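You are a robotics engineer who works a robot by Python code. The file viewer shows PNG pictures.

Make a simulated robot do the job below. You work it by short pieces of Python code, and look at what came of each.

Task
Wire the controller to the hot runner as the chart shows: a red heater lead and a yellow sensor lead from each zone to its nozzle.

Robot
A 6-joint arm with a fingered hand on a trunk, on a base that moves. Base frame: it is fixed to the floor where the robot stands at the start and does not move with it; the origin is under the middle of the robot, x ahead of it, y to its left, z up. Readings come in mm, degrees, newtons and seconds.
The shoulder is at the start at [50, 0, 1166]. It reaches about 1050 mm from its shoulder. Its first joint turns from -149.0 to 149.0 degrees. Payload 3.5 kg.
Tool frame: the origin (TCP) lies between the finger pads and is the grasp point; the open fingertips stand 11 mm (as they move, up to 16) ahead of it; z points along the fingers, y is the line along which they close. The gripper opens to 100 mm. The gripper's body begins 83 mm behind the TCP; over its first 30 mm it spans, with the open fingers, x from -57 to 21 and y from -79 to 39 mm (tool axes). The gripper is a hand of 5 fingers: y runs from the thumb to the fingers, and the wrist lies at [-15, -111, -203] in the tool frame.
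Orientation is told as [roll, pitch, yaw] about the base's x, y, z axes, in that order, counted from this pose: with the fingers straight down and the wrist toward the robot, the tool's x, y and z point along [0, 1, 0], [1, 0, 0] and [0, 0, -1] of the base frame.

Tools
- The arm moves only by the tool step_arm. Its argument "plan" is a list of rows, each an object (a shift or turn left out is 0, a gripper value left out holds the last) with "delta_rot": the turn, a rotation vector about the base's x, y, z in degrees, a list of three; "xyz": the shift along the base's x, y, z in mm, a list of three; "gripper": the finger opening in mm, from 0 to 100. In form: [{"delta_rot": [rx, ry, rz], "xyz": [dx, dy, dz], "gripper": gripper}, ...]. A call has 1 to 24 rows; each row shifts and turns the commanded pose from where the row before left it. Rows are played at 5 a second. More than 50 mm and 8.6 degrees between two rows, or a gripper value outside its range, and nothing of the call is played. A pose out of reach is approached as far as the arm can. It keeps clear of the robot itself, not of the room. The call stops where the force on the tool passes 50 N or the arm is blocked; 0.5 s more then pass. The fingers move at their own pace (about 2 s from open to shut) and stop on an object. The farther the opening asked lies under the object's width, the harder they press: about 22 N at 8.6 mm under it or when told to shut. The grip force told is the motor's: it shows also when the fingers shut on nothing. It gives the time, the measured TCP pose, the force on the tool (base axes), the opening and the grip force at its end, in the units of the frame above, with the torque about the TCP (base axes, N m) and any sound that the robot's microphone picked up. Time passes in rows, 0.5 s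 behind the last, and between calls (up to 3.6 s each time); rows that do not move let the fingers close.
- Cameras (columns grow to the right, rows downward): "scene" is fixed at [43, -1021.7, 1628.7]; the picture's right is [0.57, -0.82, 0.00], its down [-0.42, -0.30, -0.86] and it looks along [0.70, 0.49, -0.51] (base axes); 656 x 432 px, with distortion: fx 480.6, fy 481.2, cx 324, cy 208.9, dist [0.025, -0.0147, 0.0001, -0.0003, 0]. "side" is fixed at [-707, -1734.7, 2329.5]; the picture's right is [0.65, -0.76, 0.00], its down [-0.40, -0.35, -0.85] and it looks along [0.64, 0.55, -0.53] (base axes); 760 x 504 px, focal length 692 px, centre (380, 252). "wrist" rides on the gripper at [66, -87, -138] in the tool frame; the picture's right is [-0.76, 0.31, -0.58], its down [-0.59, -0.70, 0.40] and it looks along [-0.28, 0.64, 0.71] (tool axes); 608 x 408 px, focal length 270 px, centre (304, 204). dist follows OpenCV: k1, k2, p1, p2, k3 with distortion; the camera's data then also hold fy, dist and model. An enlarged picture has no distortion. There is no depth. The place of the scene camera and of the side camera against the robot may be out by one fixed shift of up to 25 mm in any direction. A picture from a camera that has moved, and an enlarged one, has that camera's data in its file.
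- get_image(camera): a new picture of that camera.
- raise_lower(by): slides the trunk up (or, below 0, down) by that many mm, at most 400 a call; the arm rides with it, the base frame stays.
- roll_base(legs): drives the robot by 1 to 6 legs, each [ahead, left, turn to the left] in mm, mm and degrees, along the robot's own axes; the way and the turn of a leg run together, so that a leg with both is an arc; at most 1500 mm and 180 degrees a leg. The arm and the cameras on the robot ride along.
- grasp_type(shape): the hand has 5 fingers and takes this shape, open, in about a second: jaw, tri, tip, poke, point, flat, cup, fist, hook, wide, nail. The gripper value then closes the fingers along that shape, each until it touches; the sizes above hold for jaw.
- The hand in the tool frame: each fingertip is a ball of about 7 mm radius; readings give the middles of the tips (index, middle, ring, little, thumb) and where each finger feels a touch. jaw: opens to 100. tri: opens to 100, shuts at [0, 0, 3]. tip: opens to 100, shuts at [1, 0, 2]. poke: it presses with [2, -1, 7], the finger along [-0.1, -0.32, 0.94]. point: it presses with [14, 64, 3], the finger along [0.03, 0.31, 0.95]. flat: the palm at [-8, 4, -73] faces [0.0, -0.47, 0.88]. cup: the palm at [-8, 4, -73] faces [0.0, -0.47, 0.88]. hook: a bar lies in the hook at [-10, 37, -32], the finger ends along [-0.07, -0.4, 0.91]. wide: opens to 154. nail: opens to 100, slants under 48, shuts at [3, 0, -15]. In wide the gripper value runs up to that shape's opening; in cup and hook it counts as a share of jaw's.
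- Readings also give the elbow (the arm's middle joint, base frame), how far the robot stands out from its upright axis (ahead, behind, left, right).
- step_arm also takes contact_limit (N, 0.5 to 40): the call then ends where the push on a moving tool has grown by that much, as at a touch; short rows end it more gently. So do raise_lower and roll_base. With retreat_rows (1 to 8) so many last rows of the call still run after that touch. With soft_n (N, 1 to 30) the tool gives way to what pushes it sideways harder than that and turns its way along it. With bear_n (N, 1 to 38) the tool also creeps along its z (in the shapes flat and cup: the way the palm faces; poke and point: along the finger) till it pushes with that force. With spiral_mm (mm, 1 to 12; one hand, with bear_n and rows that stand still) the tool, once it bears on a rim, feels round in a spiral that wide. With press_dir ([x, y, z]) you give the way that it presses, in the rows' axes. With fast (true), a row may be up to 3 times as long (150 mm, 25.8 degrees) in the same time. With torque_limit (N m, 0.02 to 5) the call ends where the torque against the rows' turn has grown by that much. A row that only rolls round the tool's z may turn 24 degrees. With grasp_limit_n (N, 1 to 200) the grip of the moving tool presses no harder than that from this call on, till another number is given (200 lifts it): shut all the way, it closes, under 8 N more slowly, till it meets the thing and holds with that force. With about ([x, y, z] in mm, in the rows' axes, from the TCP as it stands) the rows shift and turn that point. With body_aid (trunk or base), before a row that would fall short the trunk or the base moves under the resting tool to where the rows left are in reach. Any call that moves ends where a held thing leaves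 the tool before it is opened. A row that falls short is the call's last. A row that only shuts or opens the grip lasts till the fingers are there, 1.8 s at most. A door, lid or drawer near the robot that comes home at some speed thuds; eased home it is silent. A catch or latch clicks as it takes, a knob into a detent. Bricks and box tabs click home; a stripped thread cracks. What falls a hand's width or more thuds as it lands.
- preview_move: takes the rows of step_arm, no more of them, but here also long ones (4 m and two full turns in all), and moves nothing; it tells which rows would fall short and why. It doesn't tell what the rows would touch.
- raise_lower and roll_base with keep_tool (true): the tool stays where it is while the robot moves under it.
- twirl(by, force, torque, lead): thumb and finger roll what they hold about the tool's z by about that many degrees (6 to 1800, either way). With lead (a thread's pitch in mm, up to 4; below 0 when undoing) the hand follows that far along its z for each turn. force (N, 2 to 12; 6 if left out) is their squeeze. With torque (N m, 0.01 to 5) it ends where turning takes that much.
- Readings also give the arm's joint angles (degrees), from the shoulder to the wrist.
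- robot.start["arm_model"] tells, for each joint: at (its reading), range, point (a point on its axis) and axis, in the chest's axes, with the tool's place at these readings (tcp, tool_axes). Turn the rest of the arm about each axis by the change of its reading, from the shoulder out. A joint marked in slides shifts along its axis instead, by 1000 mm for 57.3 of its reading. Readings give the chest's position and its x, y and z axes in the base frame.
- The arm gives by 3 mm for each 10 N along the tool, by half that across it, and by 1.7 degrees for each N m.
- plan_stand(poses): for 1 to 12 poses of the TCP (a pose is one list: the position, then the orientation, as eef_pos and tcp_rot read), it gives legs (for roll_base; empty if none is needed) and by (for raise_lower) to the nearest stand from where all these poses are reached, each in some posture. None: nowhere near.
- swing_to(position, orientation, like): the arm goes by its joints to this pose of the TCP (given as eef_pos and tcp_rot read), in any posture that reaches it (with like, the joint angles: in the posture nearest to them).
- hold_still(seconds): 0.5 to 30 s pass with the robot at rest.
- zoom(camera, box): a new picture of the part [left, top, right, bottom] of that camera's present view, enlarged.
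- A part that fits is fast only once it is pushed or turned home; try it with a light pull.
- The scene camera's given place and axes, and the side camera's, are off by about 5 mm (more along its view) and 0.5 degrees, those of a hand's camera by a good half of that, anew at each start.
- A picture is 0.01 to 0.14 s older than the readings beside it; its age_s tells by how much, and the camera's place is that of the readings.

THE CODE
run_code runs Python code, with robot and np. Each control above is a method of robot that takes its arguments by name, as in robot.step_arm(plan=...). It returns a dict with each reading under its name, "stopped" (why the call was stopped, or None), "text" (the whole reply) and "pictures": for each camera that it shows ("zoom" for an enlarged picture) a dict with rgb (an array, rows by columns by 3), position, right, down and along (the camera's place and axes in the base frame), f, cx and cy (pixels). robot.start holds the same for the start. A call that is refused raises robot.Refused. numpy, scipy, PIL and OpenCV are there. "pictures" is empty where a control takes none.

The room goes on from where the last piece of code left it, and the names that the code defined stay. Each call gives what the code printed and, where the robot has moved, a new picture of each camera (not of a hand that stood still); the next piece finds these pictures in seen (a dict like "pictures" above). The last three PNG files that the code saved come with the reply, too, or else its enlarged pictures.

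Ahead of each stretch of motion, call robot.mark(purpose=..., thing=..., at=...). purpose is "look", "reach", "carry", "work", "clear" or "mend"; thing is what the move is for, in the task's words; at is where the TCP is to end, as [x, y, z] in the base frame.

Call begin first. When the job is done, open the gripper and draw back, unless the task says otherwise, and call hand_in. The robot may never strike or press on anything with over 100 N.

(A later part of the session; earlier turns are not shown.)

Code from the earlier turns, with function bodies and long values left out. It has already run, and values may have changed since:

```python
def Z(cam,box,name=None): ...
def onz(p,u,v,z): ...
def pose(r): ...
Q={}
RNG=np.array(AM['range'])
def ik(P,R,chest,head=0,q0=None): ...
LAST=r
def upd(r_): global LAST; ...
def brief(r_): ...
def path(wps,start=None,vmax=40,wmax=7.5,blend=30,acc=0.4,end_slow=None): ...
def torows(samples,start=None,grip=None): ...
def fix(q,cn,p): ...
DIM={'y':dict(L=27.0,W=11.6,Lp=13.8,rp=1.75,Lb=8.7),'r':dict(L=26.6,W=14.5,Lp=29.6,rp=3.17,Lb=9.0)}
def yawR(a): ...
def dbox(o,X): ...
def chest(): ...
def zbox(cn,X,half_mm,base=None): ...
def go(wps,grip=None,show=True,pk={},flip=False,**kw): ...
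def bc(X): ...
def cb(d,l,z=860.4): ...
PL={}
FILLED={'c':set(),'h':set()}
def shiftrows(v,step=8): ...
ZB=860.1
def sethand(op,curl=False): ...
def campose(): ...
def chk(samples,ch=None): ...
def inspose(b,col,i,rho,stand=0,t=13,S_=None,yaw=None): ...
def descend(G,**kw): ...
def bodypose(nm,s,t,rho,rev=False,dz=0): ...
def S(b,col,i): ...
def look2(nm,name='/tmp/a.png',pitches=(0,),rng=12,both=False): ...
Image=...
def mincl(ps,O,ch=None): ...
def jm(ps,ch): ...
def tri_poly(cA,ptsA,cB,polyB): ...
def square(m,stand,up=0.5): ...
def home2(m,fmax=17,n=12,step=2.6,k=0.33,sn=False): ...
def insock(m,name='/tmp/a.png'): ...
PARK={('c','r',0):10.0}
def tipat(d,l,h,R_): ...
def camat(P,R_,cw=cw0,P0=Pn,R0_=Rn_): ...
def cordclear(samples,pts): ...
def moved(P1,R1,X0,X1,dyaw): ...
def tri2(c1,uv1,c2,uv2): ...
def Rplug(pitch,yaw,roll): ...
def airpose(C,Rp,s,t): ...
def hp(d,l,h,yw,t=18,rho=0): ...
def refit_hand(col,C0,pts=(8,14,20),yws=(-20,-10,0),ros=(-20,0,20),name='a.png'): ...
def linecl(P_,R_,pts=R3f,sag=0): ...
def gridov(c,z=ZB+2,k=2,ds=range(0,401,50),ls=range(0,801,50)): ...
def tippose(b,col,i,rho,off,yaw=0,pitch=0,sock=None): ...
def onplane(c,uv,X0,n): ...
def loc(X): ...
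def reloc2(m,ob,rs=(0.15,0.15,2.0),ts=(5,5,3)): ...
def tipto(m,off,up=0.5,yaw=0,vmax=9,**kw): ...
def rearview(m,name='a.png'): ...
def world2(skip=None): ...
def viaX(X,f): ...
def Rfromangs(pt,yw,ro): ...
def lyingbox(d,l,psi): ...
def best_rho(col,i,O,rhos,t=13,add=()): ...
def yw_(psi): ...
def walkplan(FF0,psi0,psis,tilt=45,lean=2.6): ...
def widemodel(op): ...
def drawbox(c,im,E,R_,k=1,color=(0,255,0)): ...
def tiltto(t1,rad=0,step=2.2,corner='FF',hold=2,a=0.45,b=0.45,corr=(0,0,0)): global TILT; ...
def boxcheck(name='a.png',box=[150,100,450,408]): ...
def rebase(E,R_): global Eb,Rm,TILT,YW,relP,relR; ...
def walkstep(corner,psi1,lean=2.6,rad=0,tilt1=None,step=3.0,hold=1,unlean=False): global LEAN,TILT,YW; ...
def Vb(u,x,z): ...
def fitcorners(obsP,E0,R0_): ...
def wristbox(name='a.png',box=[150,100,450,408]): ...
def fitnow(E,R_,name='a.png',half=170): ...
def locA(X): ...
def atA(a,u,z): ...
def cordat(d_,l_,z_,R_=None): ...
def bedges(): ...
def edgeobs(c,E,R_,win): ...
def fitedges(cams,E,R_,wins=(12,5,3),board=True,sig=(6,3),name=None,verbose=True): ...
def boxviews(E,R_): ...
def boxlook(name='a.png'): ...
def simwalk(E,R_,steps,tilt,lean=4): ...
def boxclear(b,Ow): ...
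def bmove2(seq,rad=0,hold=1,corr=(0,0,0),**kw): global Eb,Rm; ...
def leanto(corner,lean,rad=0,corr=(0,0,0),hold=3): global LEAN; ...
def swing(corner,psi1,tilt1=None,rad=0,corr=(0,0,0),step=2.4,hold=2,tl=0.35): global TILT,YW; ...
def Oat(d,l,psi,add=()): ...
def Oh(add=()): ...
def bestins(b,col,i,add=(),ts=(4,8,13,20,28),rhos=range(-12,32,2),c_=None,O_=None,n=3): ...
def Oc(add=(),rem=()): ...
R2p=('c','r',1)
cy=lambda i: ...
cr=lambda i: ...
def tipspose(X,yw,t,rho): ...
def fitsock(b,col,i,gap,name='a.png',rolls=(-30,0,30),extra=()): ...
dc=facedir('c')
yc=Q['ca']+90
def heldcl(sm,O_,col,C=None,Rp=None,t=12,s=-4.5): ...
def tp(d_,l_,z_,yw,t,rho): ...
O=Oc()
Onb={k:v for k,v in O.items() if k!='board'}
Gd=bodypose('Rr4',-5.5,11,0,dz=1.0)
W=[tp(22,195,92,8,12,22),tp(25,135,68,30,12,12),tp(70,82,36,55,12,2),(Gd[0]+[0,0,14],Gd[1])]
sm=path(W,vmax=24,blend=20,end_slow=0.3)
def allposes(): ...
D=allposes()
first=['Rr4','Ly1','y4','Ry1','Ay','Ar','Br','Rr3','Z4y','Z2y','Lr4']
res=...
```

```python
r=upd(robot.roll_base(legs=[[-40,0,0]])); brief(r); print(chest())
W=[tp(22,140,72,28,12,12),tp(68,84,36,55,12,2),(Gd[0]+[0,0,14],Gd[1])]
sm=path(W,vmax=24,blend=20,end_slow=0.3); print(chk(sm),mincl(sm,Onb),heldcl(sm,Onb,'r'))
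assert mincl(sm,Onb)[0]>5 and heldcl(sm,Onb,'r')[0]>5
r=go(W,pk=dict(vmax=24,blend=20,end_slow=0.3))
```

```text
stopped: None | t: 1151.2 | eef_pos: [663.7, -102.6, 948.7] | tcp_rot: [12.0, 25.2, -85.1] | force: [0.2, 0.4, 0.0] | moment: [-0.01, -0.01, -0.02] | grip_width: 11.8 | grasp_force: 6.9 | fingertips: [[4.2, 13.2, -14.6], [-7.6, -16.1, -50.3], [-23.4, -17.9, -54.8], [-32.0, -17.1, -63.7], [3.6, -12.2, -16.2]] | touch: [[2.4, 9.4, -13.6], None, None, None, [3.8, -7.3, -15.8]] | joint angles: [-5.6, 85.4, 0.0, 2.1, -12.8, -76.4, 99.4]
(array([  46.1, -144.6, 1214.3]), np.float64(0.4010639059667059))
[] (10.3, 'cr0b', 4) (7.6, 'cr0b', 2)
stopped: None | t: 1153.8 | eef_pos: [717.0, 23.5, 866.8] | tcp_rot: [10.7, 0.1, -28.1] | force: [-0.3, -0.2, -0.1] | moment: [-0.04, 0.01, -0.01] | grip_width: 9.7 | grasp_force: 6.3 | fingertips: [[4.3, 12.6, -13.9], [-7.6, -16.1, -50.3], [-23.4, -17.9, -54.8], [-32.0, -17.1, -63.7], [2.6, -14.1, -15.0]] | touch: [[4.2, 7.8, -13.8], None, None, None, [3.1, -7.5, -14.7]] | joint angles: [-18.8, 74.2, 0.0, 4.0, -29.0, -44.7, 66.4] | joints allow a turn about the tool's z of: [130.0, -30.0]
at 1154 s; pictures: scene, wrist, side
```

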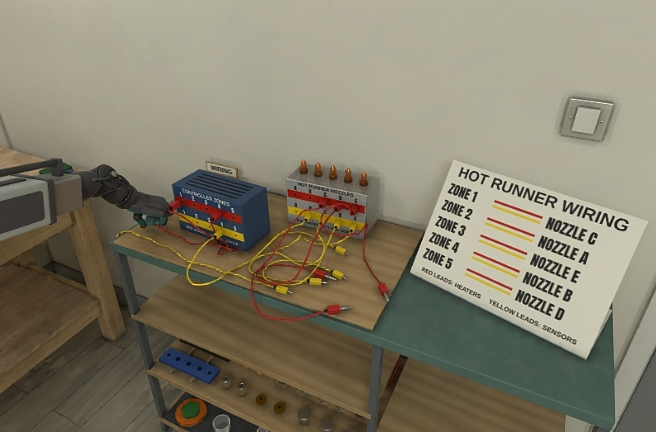

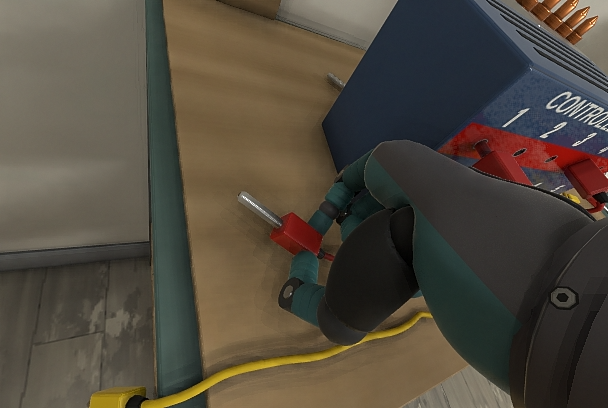

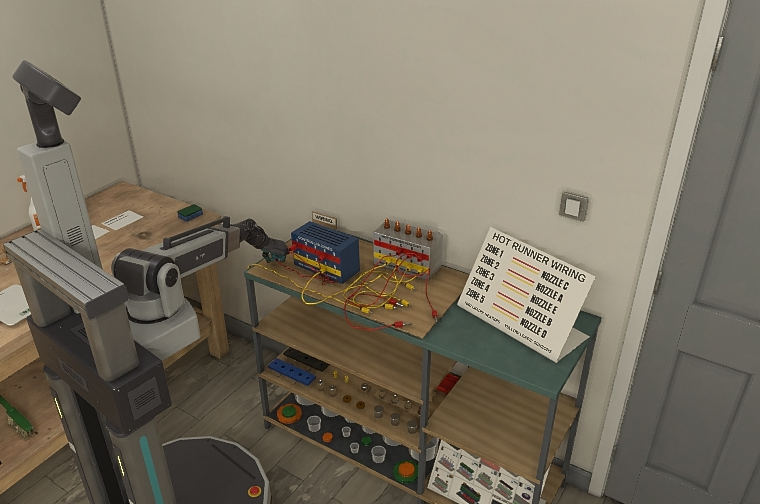

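```python
cw=fix(Q,'wrist',Z('wrist',[295,55,385,115],'b.png'))
cw0=fix(Q,'wrist',seen['wrist']); print('Lr4 pin tip',bc(onz(cw0,330,76,ZB+8)).round(),bc(onz(cw0,343,87,ZB+8)).round())
r=descend(Gd,contact_limit=4)
r=upd(robot.step_arm(plan=[{'gripper':25}])); sethand(25)
robot.mark(purpose='clear',thing='red plug of lead A',at=[float(x) for x in pose(LAST)[0]+[0,0,40]])
r=upd(robot.step_arm(plan=shiftrows([0,0,12],12)+shiftrows([-10,0,30],20))); print(r['force'])
PL['Rr4']=(cb(100,65),62)
C_,y_,_=look2('Rr4',name='a.png',rng=25); PL['Rr4']=(C_,y_); print(bc(C_))
```

```text
Lr4 pin tip [312. 174.] [297. 188.]
down [714.6, 22.7, 854.7] [0.9, -0.2, 4.1] [[4.0, 9.4, -14.3], None, None, None, [2.4, -7.5, -13.4]] None
[-0.2, -0.2, -0.5]
Rr4 was [717.9  28.7] 62 now [712.9  12.9 868.3] pitch,yaw,roll [ 0.3 64.   0.4] [(381, 37)] 44.5
[92.7 79.8]
at 1158 s; pictures: scene, wrist, side, b.png, a.png
```

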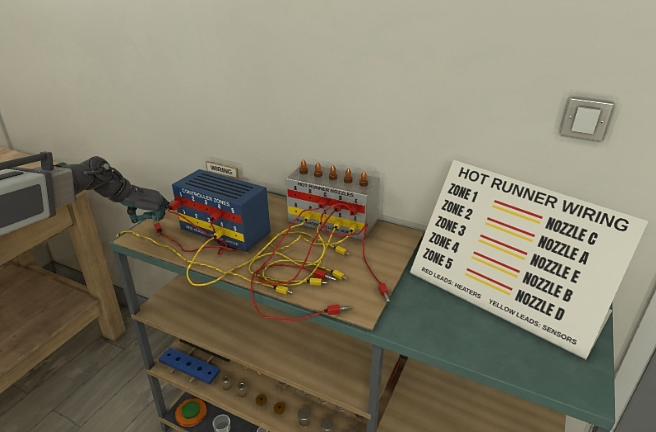

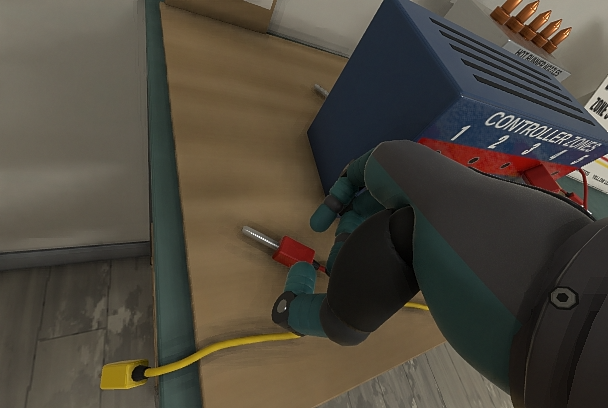

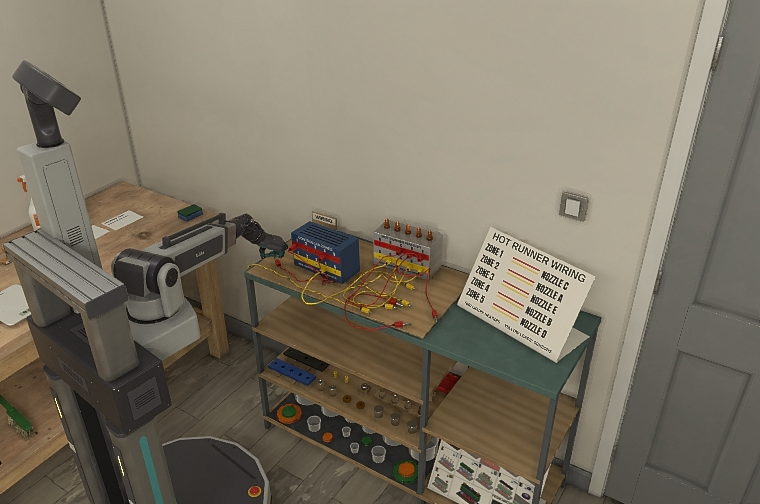

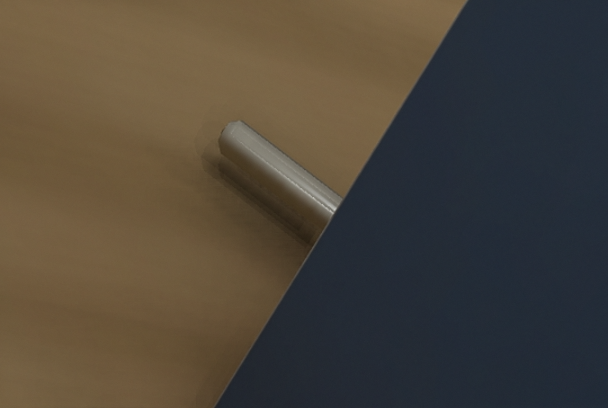

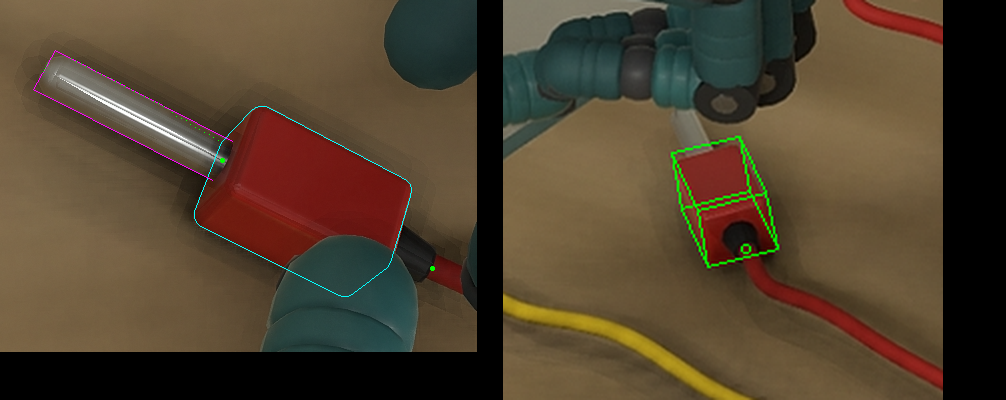

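```python
PL['Lr4']=(cb(280,204,ZB+8),52)
sethand(22); O=Oc(rem=(cy(3),))
for t in (6,10,13):
  for rho in (2,6,10):
    G=tipspose(S('c','y',3)-dc*(14+5.5),yc,t,rho); ps=[(G[0]-dc*a+[0,0,u],G[1]) for a,u in ((0,0),(10,2),(20,5),(32,12))]; print(t,rho,[mincl([p],O) for p in ps],jm(ps,chest()[0]))
```

```text
6 2 [(2.5, 'cr3', 11), (5.8, 'cr3', 11), (11.7, 'cr3', 11), (21.4, 'cr3b', 11)] 30
6 6 [(3.4, 'cr3', 11), (6.6, 'cr3', 11), (14.0, 'cr3', 11), (21.6, 'cr3b', 2)] 29
6 10 [(2.0, 'cr3', 2), (6.0, 'cr3', 2), (10.8, 'cr3b', 2), (19.1, 'cr3b', 2)] 29
10 2 [(2.2, 'cr3', 11), (7.5, 'cr3', 11), (13.8, 'cr3b', 11), (23.9, 'cr3b', 11)] 26
10 6 [(3.1, 'cr3', 11), (8.7, 'cr3', 11), (15.7, 'cr3b', 11), (23.7, 'cr3b', 2)] 26
10 10 [(2.9, 'cr3', 2), (8.2, 'cr3b', 2), (12.7, 'cr3b', 2), (21.3, 'cr3b', 2)] 26
13 2 [(2.8, 'cr3', 11), (9.0, 'cr3b', 11), (15.2, 'cr3b', 11), (25.9, 'cr3b', 11)] 24
13 6 [(3.7, 'cr3', 11), (10.3, 'cr3b', 11), (17.3, 'cr3b', 11), (25.3, 'cr3b', 2)] 23
13 10 [(4.1, 'cr3', 2), (9.2, 'cr3b', 2), (14.3, 'cr3b', 2), (23.0, 'cr3b', 2)] 23
at 1158 s; pictures: none, as the robot has not moved
```

```python
G=tipspose(S('c','y',3)-dc*(14+5.5),yc,13,7); H=(G[0]-dc*38+[0,0,24],G[1])
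W=[tp(30,110,70,45,12,3),tp(10,220,85,12,13,7),H]
sm=path(W,vmax=30,end_slow=0.3); print(chk(sm),mincl(sm,Oc()))
robot.mark(purpose='reach',thing='yellow plug in zone 4',at=[float(x) for x in G[0]])
r=go(W,grip=22,pk=dict(vmax=30,end_slow=0.3))
cw=fix(Q,'wrist',Z('wrist',[150,130,390,291])); Image.fromarray(np.asarray(cw['rgb'])).resize((1216,816),Image.LANCZOS).save('a.png')
cz=fix(Q,'scene',zbox('scene',cb(85,290,ZB+45),70)); Image.fromarray(np.asarray(cz['rgb'])).resize((1312,874),Image.LANCZOS).save('b.png')
```

```text
[] (9.6, 'cr0b', 4)
stopped: None | t: 1159.1 | eef_pos: [656.2, -39.4, 915.6] | tcp_rot: [12.6, 3.3, -48.7] | force: [0.0, -0.8, -0.5] | moment: [0.02, -0.04, 0.01] | grip_width: 21.3 | grasp_force: 0.0 | fingertips: [[3.0, 17.3, -13.9], [-8.1, -12.4, -32.3], [-23.2, -16.9, -41.4], [-33.5, -16.2, -48.7], [1.8, -18.5, -14.7]] | joint angles: [-16.9, 78.4, 0.0, 0.2, -31.1, -57.3, 82.8] | out of reach, approached as far as the arm can: row 4 (row 4: joint 3 at its end (1 is at the shoulder); short by 7.0 mm and 2.0 degrees) | joints allow a turn about the tool's z of: [110.0, 0.0]
at 1159 s; pictures: scene, wrist, side, a.png, b.png
```

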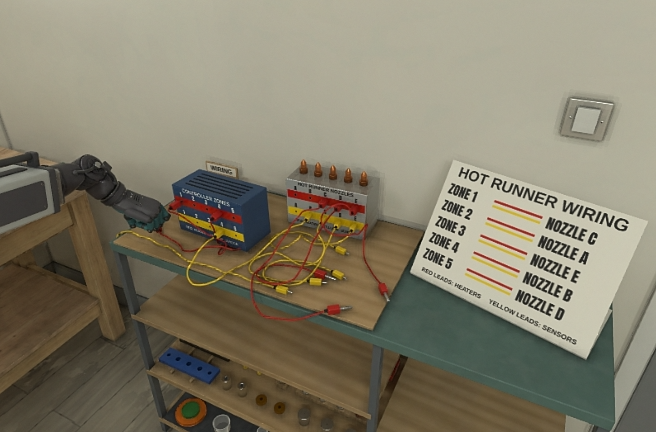

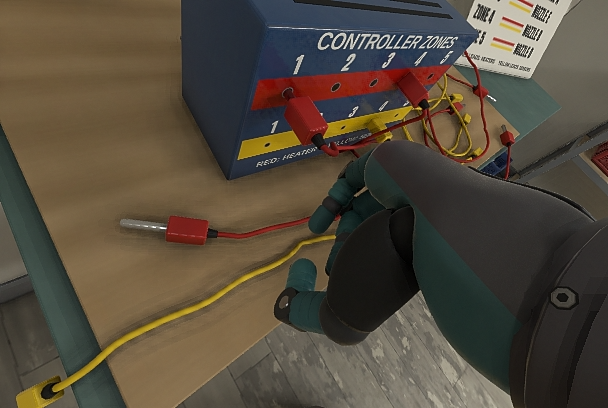

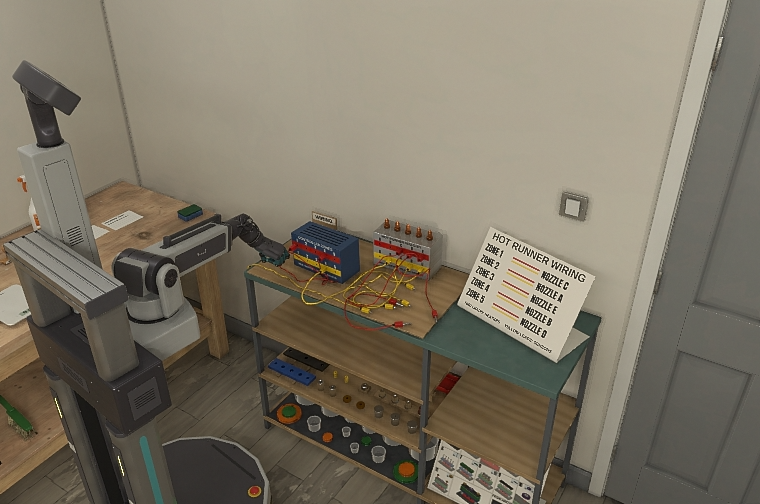

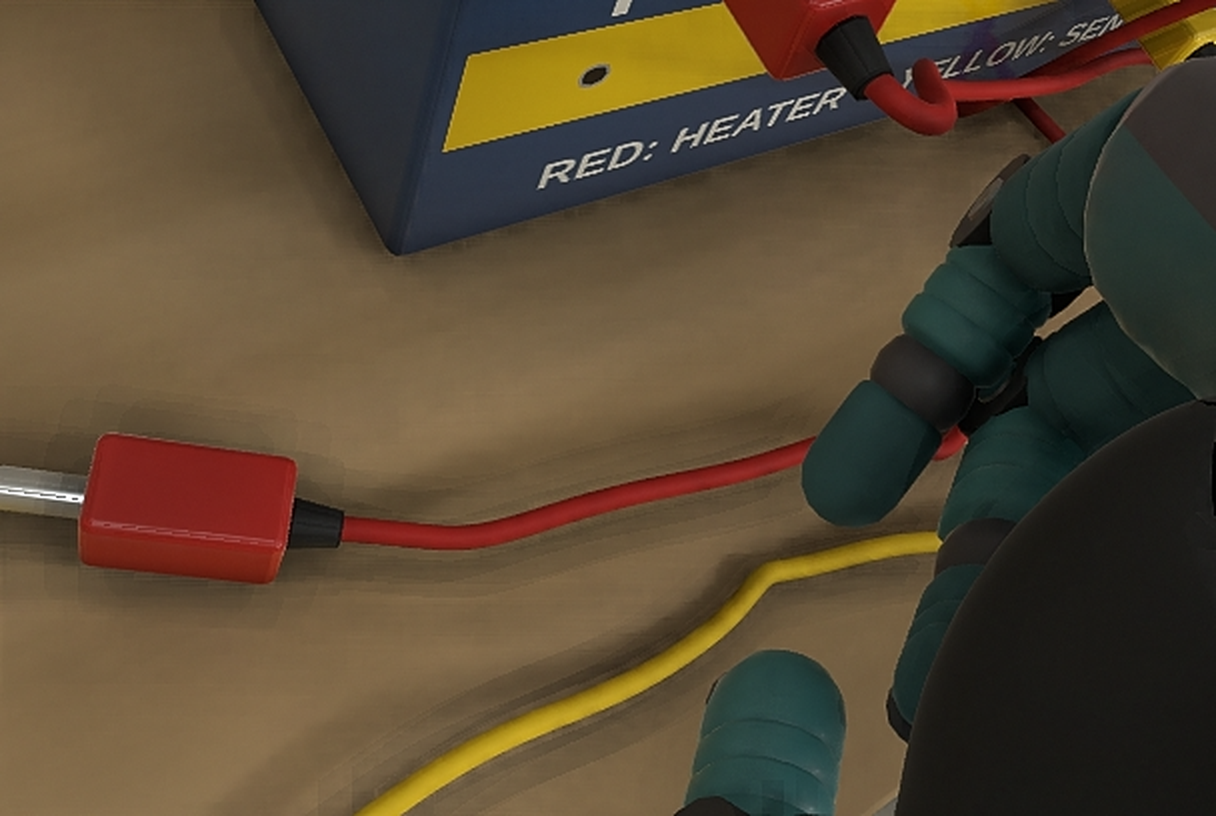

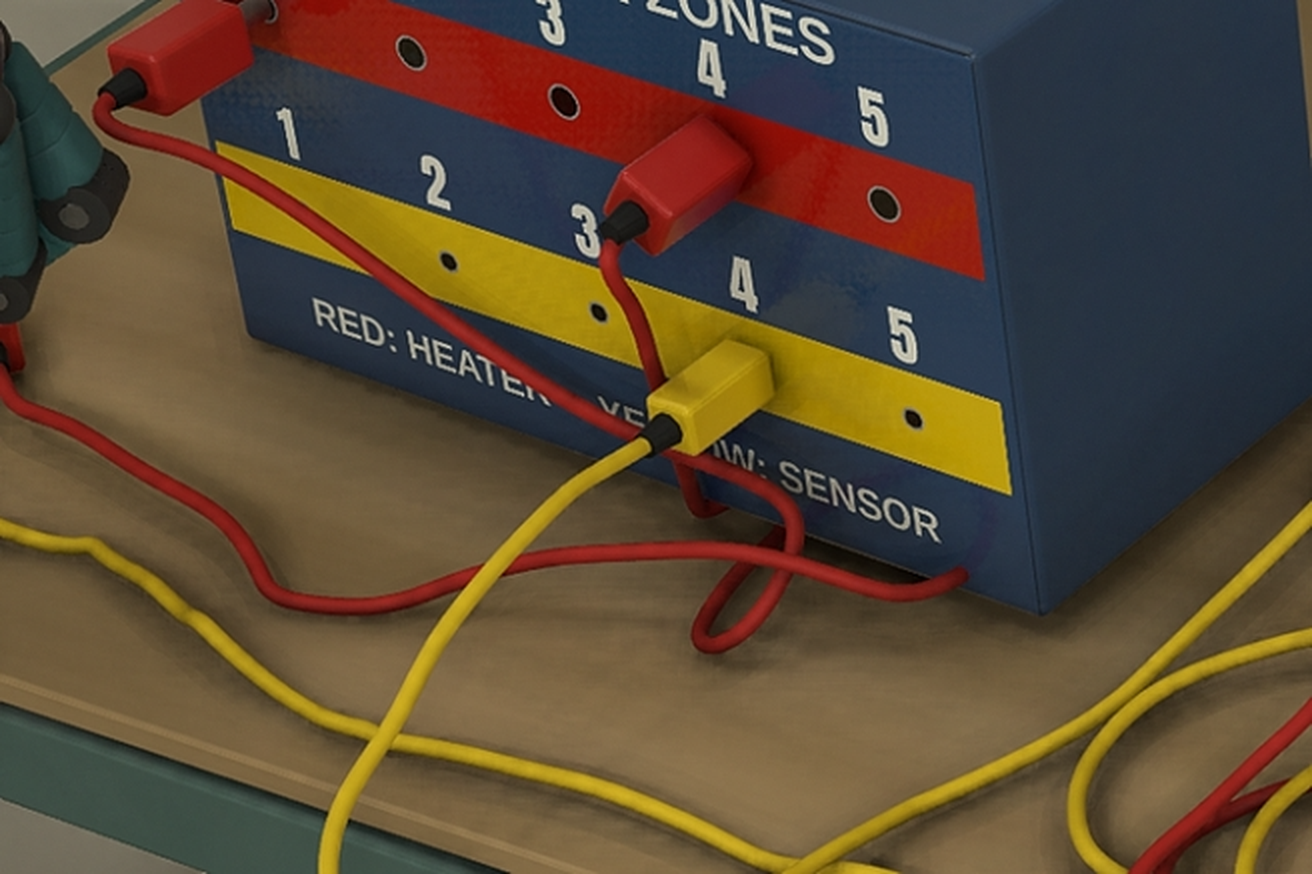

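```python
print(ik(*pose(LAST),*chest()).round(1),LAST['joint angles'],RNG[3],[ik(*p,*chest())[3].round(1) for p in sm])
cw=fix(Q,'wrist',Z('wrist',[310,70,460,171])); Image.fromarray(np.asarray(cw['rgb'])).resize((1216,816),Image.LANCZOS).save('a.png')
```

```text
[-17.2  78.3   0.    0.1 -31.5 -57.3  83.2] [-16.9, 78.4, 0.0, 0.2, -31.1, -57.3, 82.8] [ 0. 19.] [np.float64(2.4), np.float64(1.5), np.float64(0.5), np.float64(0.1), np.float64(0.2), np.float64(0.3), np.float64(0.5), np.float64(1.1), np.float64(2.1), np.float64(3.2), np.float64(3.9), np.float64(4.3)]
at 1159 s; pictures: a.png
```

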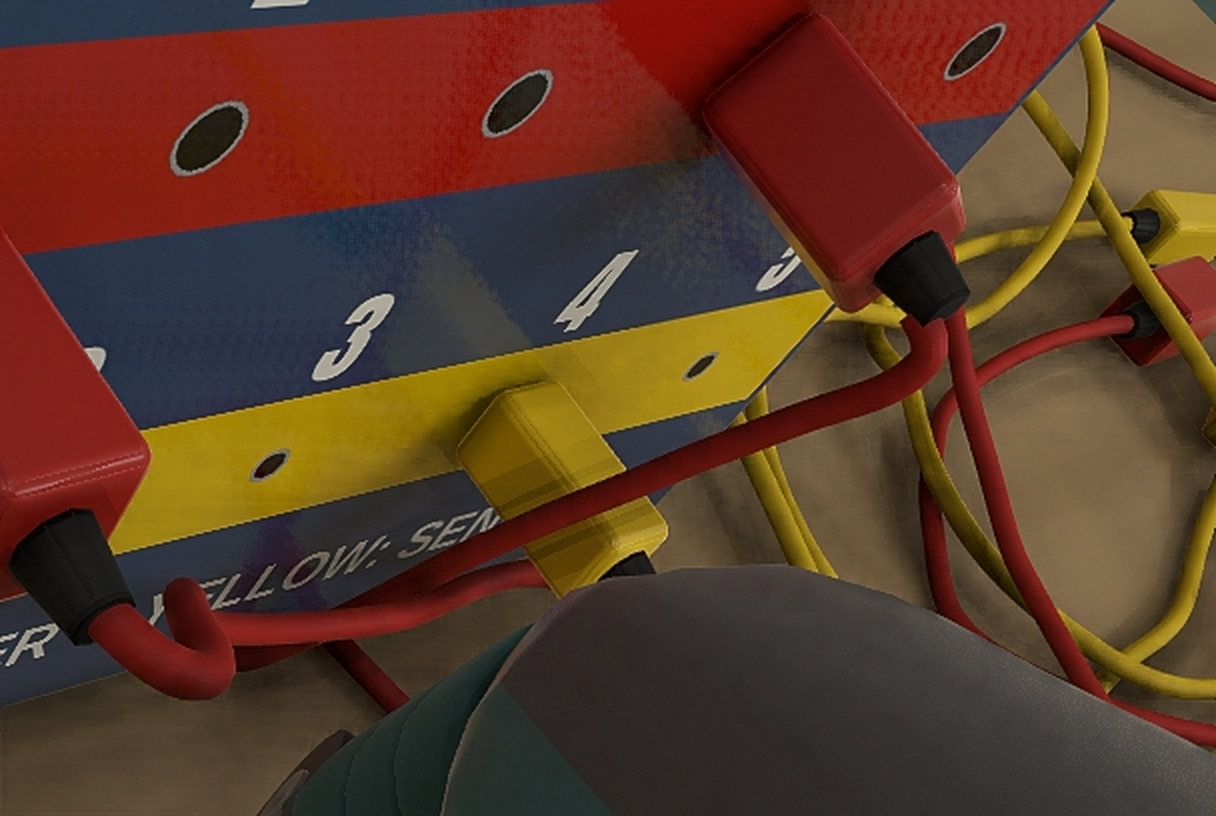

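```python
poly=np.array([(622,228),(609,255),(622,288),(640,320),(655,380),(672,440),(690,490),(700,512)])/2
Uc=yawR(Q['ca'])[:,0]; s4=S('c','y',3); r3L=[]
for e,X in tri_poly(cw,np.array([(925,335),(895,385),(750,435),(650,474),(560,512),(480,550),(400,590),(300,635)])/2,cz,poly): r3L.append(X); print(round(e,1),'out,right,up',np.round([-(X-s4)@dc,(X-s4)@Uc,X[2]-s4[2]],1))
print('right part'); poly=np.array([(105,110),(200,160),(300,220),(400,292),(500,362),(600,420),(700,465),(770,490),(795,525)])/2; r3R=[]
for e,X in tri_poly(cw,np.array([(250,630),(330,627),(400,615),(460,590),(535,573)])/2,cz,poly): r3R.append(X); print(round(e,1),'out,right,up',np.round([-(X-s4)@dc,(X-s4)@Uc,X[2]-s4[2]],1))
```

```text
0.1 out,right,up [36.5 -1.4 51. ]
0.1 out,right,up [37.6  0.1 44.2]
0.0 out,right,up [29.9 -3.1 28.4]
0.0 out,right,up [25.1 -7.2 17.2]
0.0 out,right,up [ 20.7 -10.7   6.1]
0.0 out,right,up [ 16.8 -13.6  -5.1]
0.1 out,right,up [ 12.7 -16.4 -17.4]
0.0 out,right,up [  6.6 -19.8 -33.5]
right part
0.0 out,right,up [ 30.7 -82.3  15.2]
0.0 out,right,up [ 15.1 -32.3 -17.7]
0.0 out,right,up [ 16.5 -19.6 -17.3]
0.0 out,right,up [ 12.8   0.2 -21.8]
0.2 out,right,up [ 14.7  13.5 -19.5]
at 1159 s; pictures: none, as the robot has not moved
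```

```python
RNG[3]=np.array([0.5,18.7]) if not isinstance(RNG,np.ndarray) else RNG[3]
if isinstance(RNG,np.ndarray): RNG[3]=[0.5,18.7]
G=tipspose(S('c','y',3)-dc*(14+9),yc,13,7); H=(G[0]-dc*30+[0,0,20],G[1])
W=[tp(36,170,62,14,13,7),tp(42,235,66,7,13,7),H]
sm=path(W,vmax=28,end_slow=0.3); print(chk(sm),mincl(sm,Oc()),[ik(*p,*chest())[3].round(1) for p in sm])
r3c=[S('c','r',0)-dc*52]+r3R; print(cordclear(sm,r3c))
```

```text
[(0, 3, np.float64(0.3))] (17.3, 'cy3b', 3) [np.float64(0.3), np.float64(0.7), np.float64(1.3), np.float64(1.9), np.float64(2.4), np.float64(2.7), np.float64(3.0), np.float64(3.5), np.float64(4.0), np.float64(4.4), np.float64(4.6)]
(16.3, 0, 4)
at 1159 s; pictures: none, as the robot has not moved
```

```python
r=go(W,grip=19,pk=dict(vmax=28,end_slow=0.3),flip=True)
Cy,Ry=fitsock('c','y',3,0,'b.png')
cw=fix(Q,'wrist',Z('wrist',[180,150,390,291])); Image.fromarray(np.asarray(cw['rgb'])).resize((1216,816),Image.LANCZOS).save('a.png')
```

```text
stopped: None | t: 1161.7 | eef_pos: [715.9, -199.5, 913.5] | tcp_rot: [13.2, 7.0, -84.7] | force: [0.1, 0.6, -0.1] | moment: [0.02, 0.0, 0.0] | grip_width: 19.1 | grasp_force: 0.1 | fingertips: [[3.1, 16.6, -14.4], [-8.6, -11.8, -32.2], [-23.2, -16.9, -41.4], [-33.5, -16.2, -48.7], [2.2, -18.7, -15.6]] | joint angles: [-2.3, 80.2, 0.0, 4.6, -31.6, -69.9, 100.8] | joints allow a turn about the tool's z of: [90.0, -60.0]
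('c', 'y', 3) off along,right,up [0.02, -1.39, 1.63] [ 0.6  5.1 -1.9] [(420, 0)] 8.9
at 1162 s; pictures: scene, wrist, side, b.png, a.png
```

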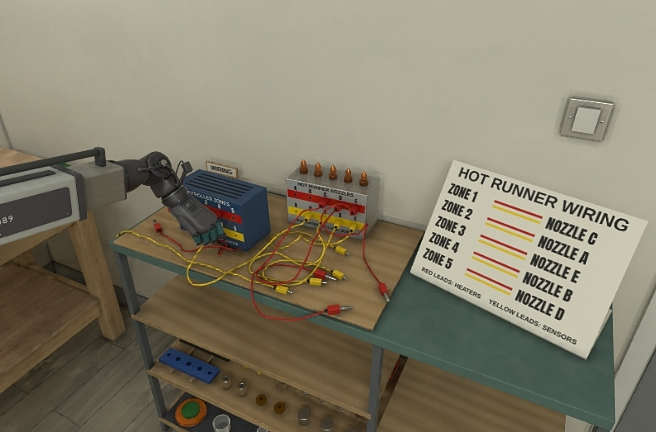

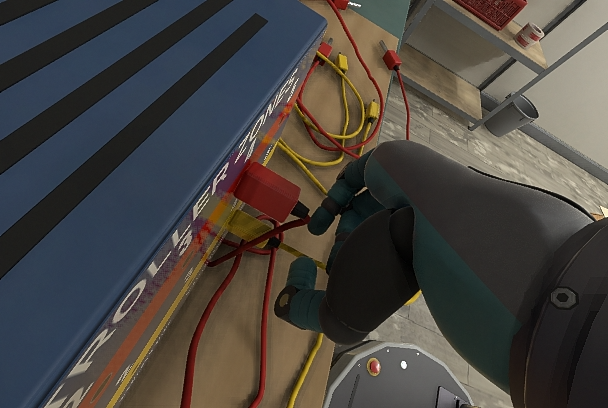

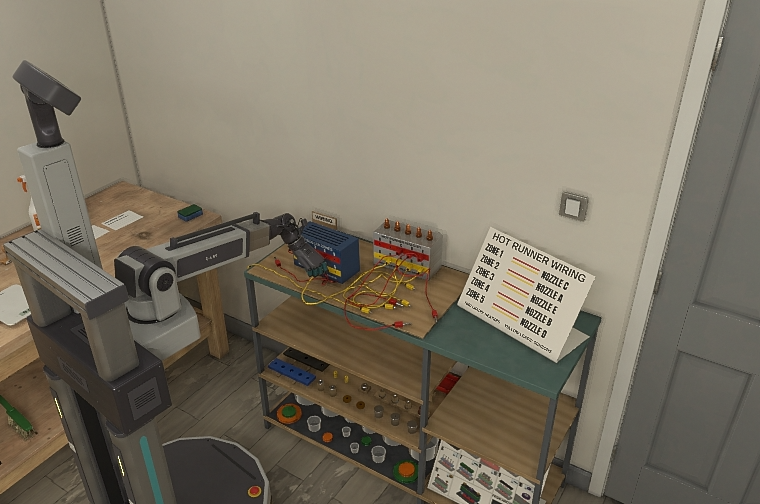

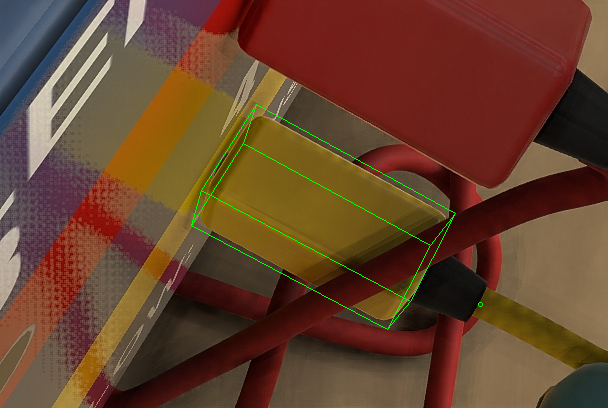

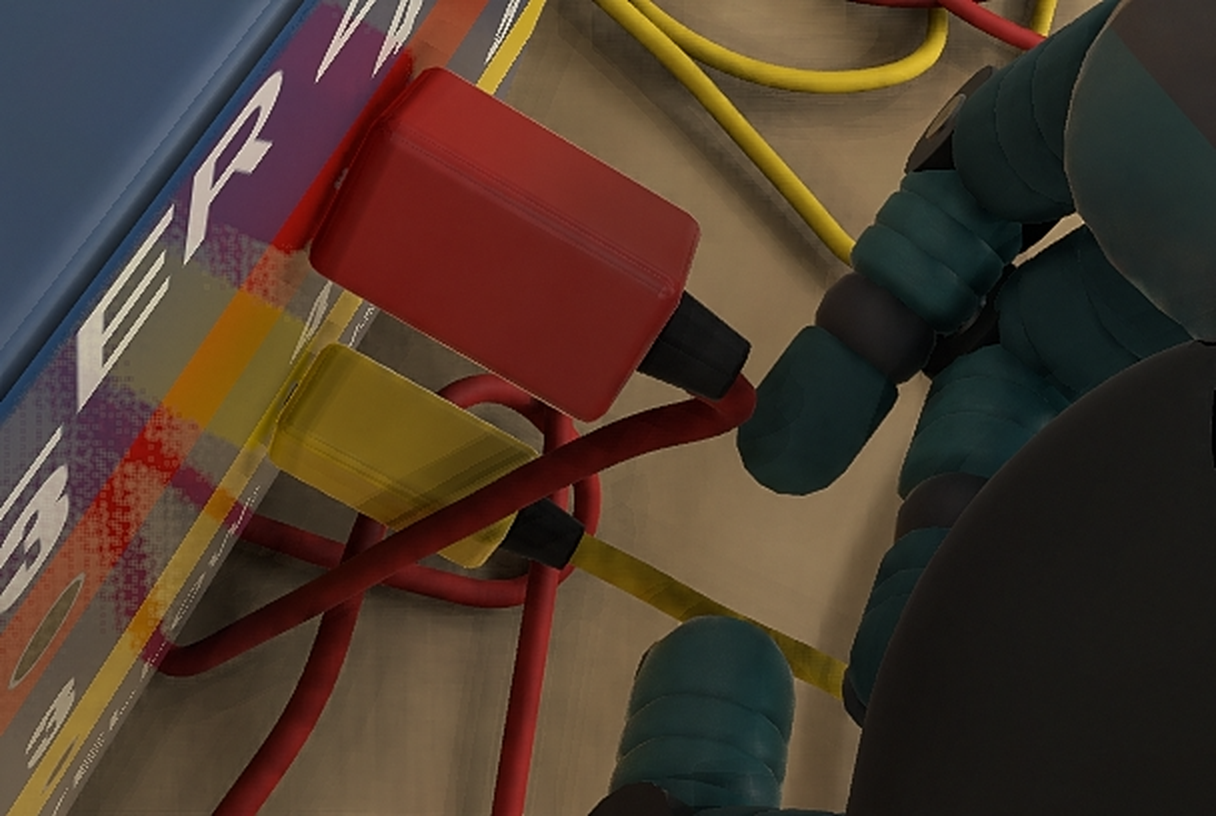

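```python
Cg=Cy+[0,0,-0.8]+Uc*0.6; G=tipspose(Cg-dc*9,yc,13,6)
Pc,Rc,Pn,Rn=campose(); sm=path([(G[0]-dc*16+[0,0,3],G[1]),G],start=(Pc,Rc),vmax=8,blend=6)
r=upd(robot.step_arm(plan=torows(sm,start=(Pc,Rc)),contact_limit=4)); brief(r)
Pc,Rc,Pn,Rn=campose(); e=Pc-G[0]; print('err along,right,up',np.round([e@dc,e@Uc,e[2]],1))
pz=Z('wrist',[250,195,370,276],'a.png')
```

```text
stopped: None | t: 1163.8 | eef_pos: [744.8, -194.1, 892.6] | tcp_rot: [12.6, 5.9, -85.2] | force: [-0.6, 0.5, -0.5] | moment: [0.0, 0.01, 0.0] | grip_width: 19.1 | grasp_force: 0.0 | fingertips: [[3.1, 16.6, -14.4], [-8.6, -11.8, -32.2], [-23.2, -16.9, -41.4], [-33.5, -16.2, -48.7], [2.2, -17.9, -15.8]] | joint angles: [-3.1, 78.7, 0.0, 6.6, -33.2, -69.8, 102.8] | joints allow a turn about the tool's z of: [90.0, -60.0]
err along,right,up [-0.8 -0.3  0.4]
at 1164 s; pictures: scene, wrist, side, a.png
```

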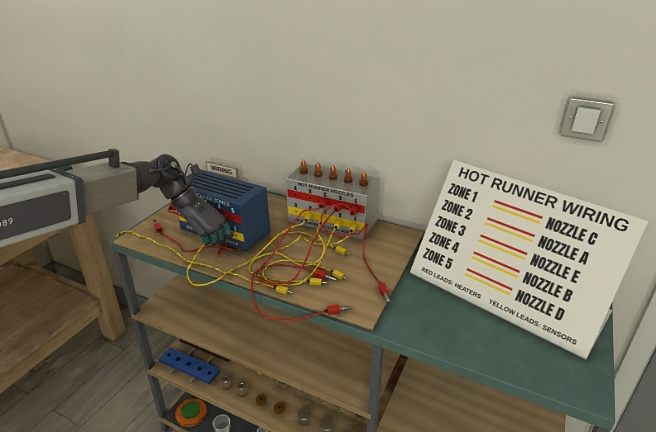

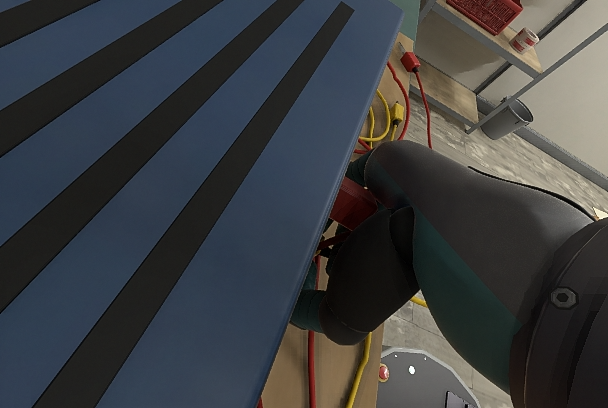

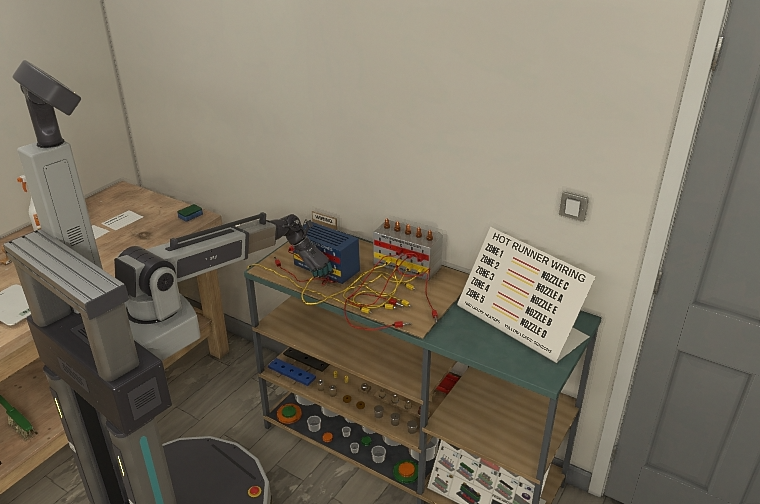

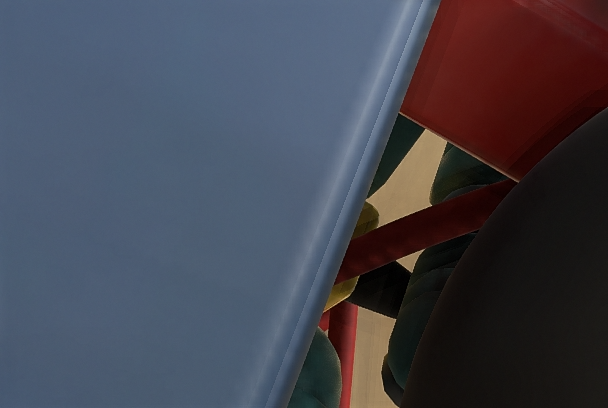

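```python
r=upd(robot.step_arm(plan=[{'xyz':[float(x) for x in dc*1.2]},{'gripper':0}],grasp_limit_n=22)); brief(r)
```

```text
stopped: None | t: 1165.7 | eef_pos: [745.1, -194.0, 892.9] | tcp_rot: [12.7, 5.9, -85.2] | force: [-1.9, 0.6, 0.1] | moment: [0.01, -0.06, 0.05] | grip_width: 7.0 | grasp_force: 22.5 | fingertips: [[3.6, 9.9, -14.4], [-8.4, -14.6, -42.2], [-22.7, -19.9, -48.7], [-30.9, -17.6, -59.4], [2.2, -13.1, -14.3]] | touch: [[3.2, 7.4, -14.7], None, None, None, [0.8, -5.8, -16.0]] | joint angles: [-3.1, 78.7, 0.0, 6.6, -33.2, -69.7, 102.7] | joints allow a turn about the tool's z of: [90.0, -60.0]
at 1166 s; pictures: scene, wrist, side
```

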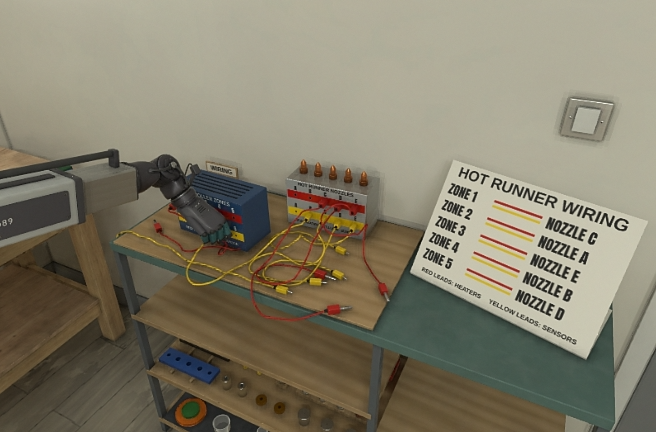

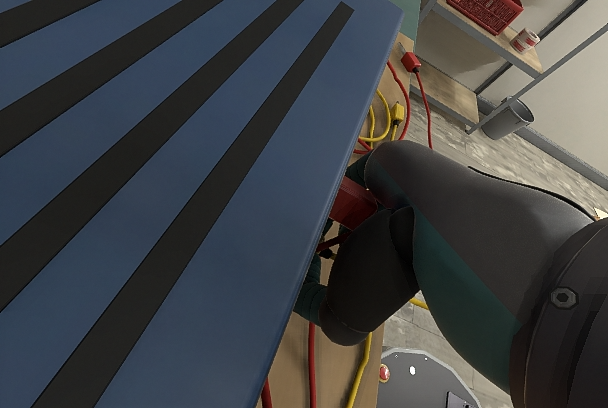

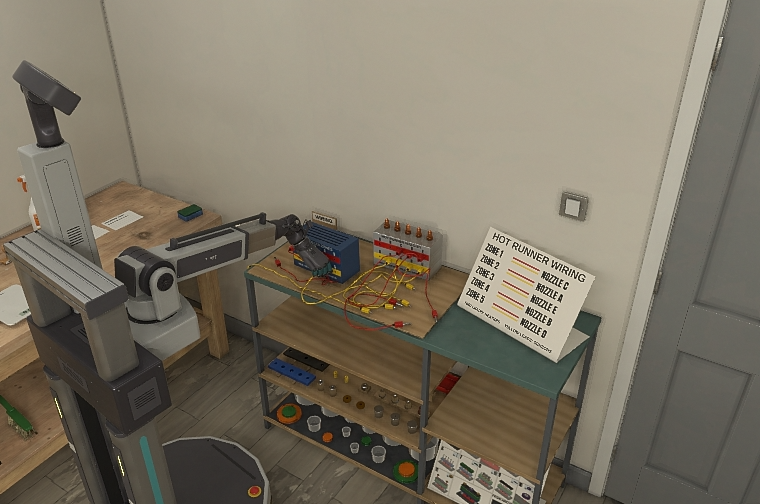

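```python
robot.mark(purpose='work',thing='yellow plug in zone 4 (pull out, so the red B lead can pass under it)',at=[float(x) for x in pose(LAST)[0]-dc*30])
P00=pose(LAST)[0]
for k in range(6):
    r=upd(robot.step_arm(plan=[{'xyz':[float(x) for x in -dc*(3.0 if k else 4.0)]}])); F=np.array(r['force']); print(round((P00-r['eef_pos'])@dc,1),np.round([F@dc,F@Uc,F[2]],1),r['grasp_force'],r.get('touch'),r.get('heard'),r['stopped'])
    if r['stopped'] or (k>0 and F@dc<2.5): break
```

```text
2.2 [ 4.5 -1.8  0.1] 22.0 [[4.0, 5.7, -15.2], None, None, None, [2.1, -6.9, -15.5]] None None
2.3 [ 8.2 -2.5  0.7] 21.9 [[3.9, 5.7, -14.9], None, None, None, [3.2, -7.3, -15.5]] None None
6.3 [10.2 -1.1  0.1] 21.8 [[3.7, 5.4, -15.0], None, None, None, [3.2, -7.1, -14.8]] None None
8.6 [11.8 -1.1  0.1] 22.2 [[3.6, 5.7, -14.8], None, None, None, [4.7, -6.9, -15.2]] None None
15.8 [-0.6  0.3 -0.6] 21.7 [[4.4, 5.5, -14.8], None, None, None, [3.1, -7.1, -13.9]] pop None
at 1169 s; pictures: scene, wrist, side
```

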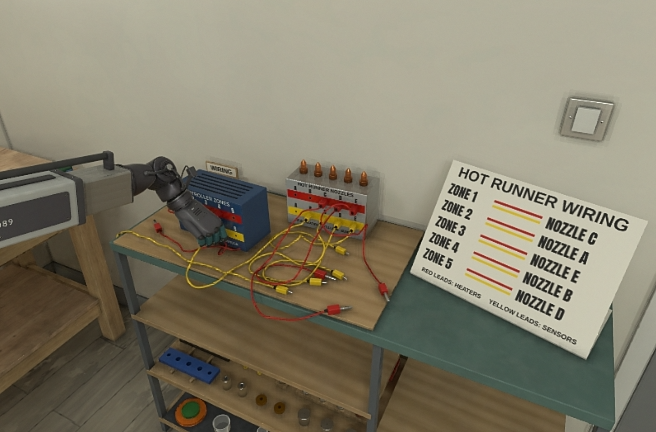

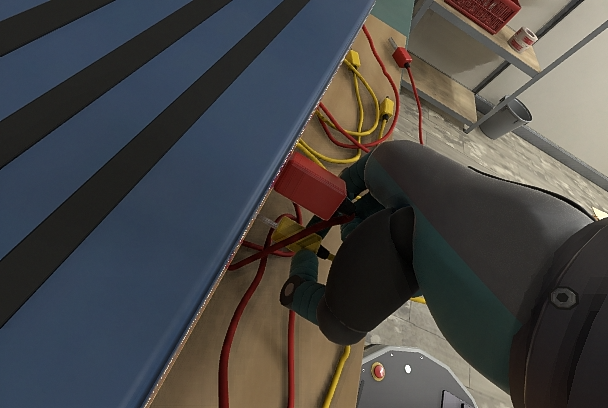

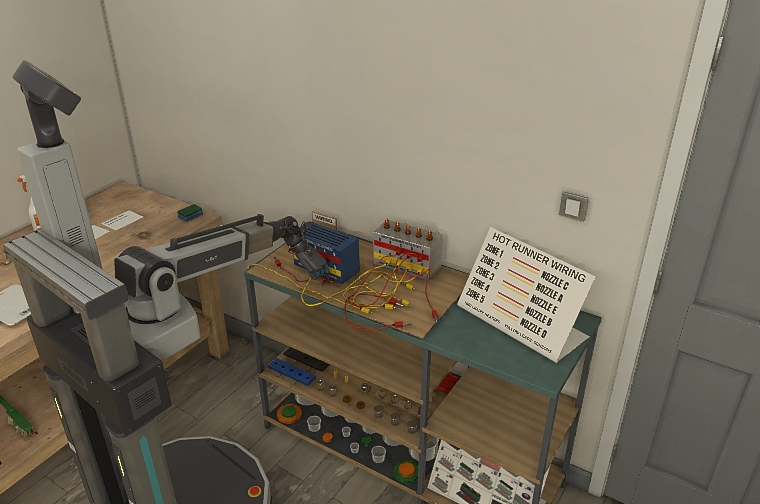

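```python
FILLED['c'].discard(('y',3)); sethand(11,True); O=Oc(); O.update({k:v for k,v in world2().items() if k[:3]=='Rr4'}); Onb={k:v for k,v in O.items() if k!='board'}
P0,Rn=pose(LAST)
for (d_,l_,yw) in ((185,62,35),(190,55,40),(200,60,30)):
    PL['Ry4']=(cb(d_,l_),yw); Gd=bodypose('Ry4',-8,13,0,dz=1.2); del PL['Ry4']
    W=[(P0-dc*32+[0,0,4],Rn),tp(30,230,52,8,4,6),tp(28,130,58,20,0,4),tp(95,70,55,30,6,0),(Gd[0]+[-8,0,22],Gd[1]),(Gd[0]+[0,0,10],Gd[1])]
    sm=path(W,vmax=26,blend=18,end_slow=0.3); sethand(11,True); a=(chk(sm),mincl(sm[3:],Onb),heldcl(sm[4:],Onb,'y',s=-8),cordclear(sm[4:],r3c)); sethand(22); print(d_,l_,a,mincl([Gd],Onb))
```

```text
185 62 ([], (9.1, 'cr0b', 4), (24.4, 'Rr4', 8), (9.9, 5, 4)) (10.3, 'c', 13)
190 55 ([], (10.1, 'cr0b', 4), (24.8, 'Rr4', 8), (11.7, 5, 4)) (13.3, 'c', 13)
200 60 ([], (9.1, 'cr0b', 4), (27.4, 'Rr4', 8), (7.9, 5, 4)) (17.9, 'c', 13)
at 1169 s; pictures: none, as the robot has not moved
```

```python
sethand(11,True)
PL['Ry4']=(cb(190,55),38); Gd=bodypose('Ry4',-8,13,0,dz=1.2); del PL['Ry4']
W=[(P0-dc*32+[0,0,4],Rn),tp(30,230,52,8,4,6),tp(28,130,58,20,0,4),tp(95,66,55,30,6,0),(Gd[0]+[-8,0,22],Gd[1]),(Gd[0]+[0,0,10],Gd[1])]
robot.mark(purpose='carry',thing='yellow plug of lead B (aside for a moment)',at=[float(x) for x in Gd[0]])
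r=go(W,pk=dict(vmax=24,blend=18,end_slow=0.3,acc=0.3))
cz=fix(Q,'scene',zbox('scene',cb(90,250,ZB+30),230)); Image.fromarray(gridov(cz,k=2)).save('a.png')
```

```text
stopped: None | t: 1173.2 | eef_pos: [798.8, 50.7, 862.5] | tcp_rot: [13.0, -0.1, -52.1] | force: [0.5, -0.1, 0.0] | moment: [0.03, 0.01, -0.03] | grip_width: 5.0 | grasp_force: 22.0 | fingertips: [[3.3, 8.1, -15.7], [-8.1, -15.6, -48.9], [-23.8, -19.1, -55.1], [-32.3, -17.0, -62.9], [2.2, -12.1, -15.4]] | touch: [[4.4, 6.3, -14.9], None, None, None, [3.3, -7.2, -13.6]] | joint angles: [-22.3, 76.2, 0.0, 10.0, -38.2, -59.5, 94.3] | joints allow a turn about the tool's z of: [100.0, -50.0]
at 1174 s; pictures: scene, wrist, side, a.png
```

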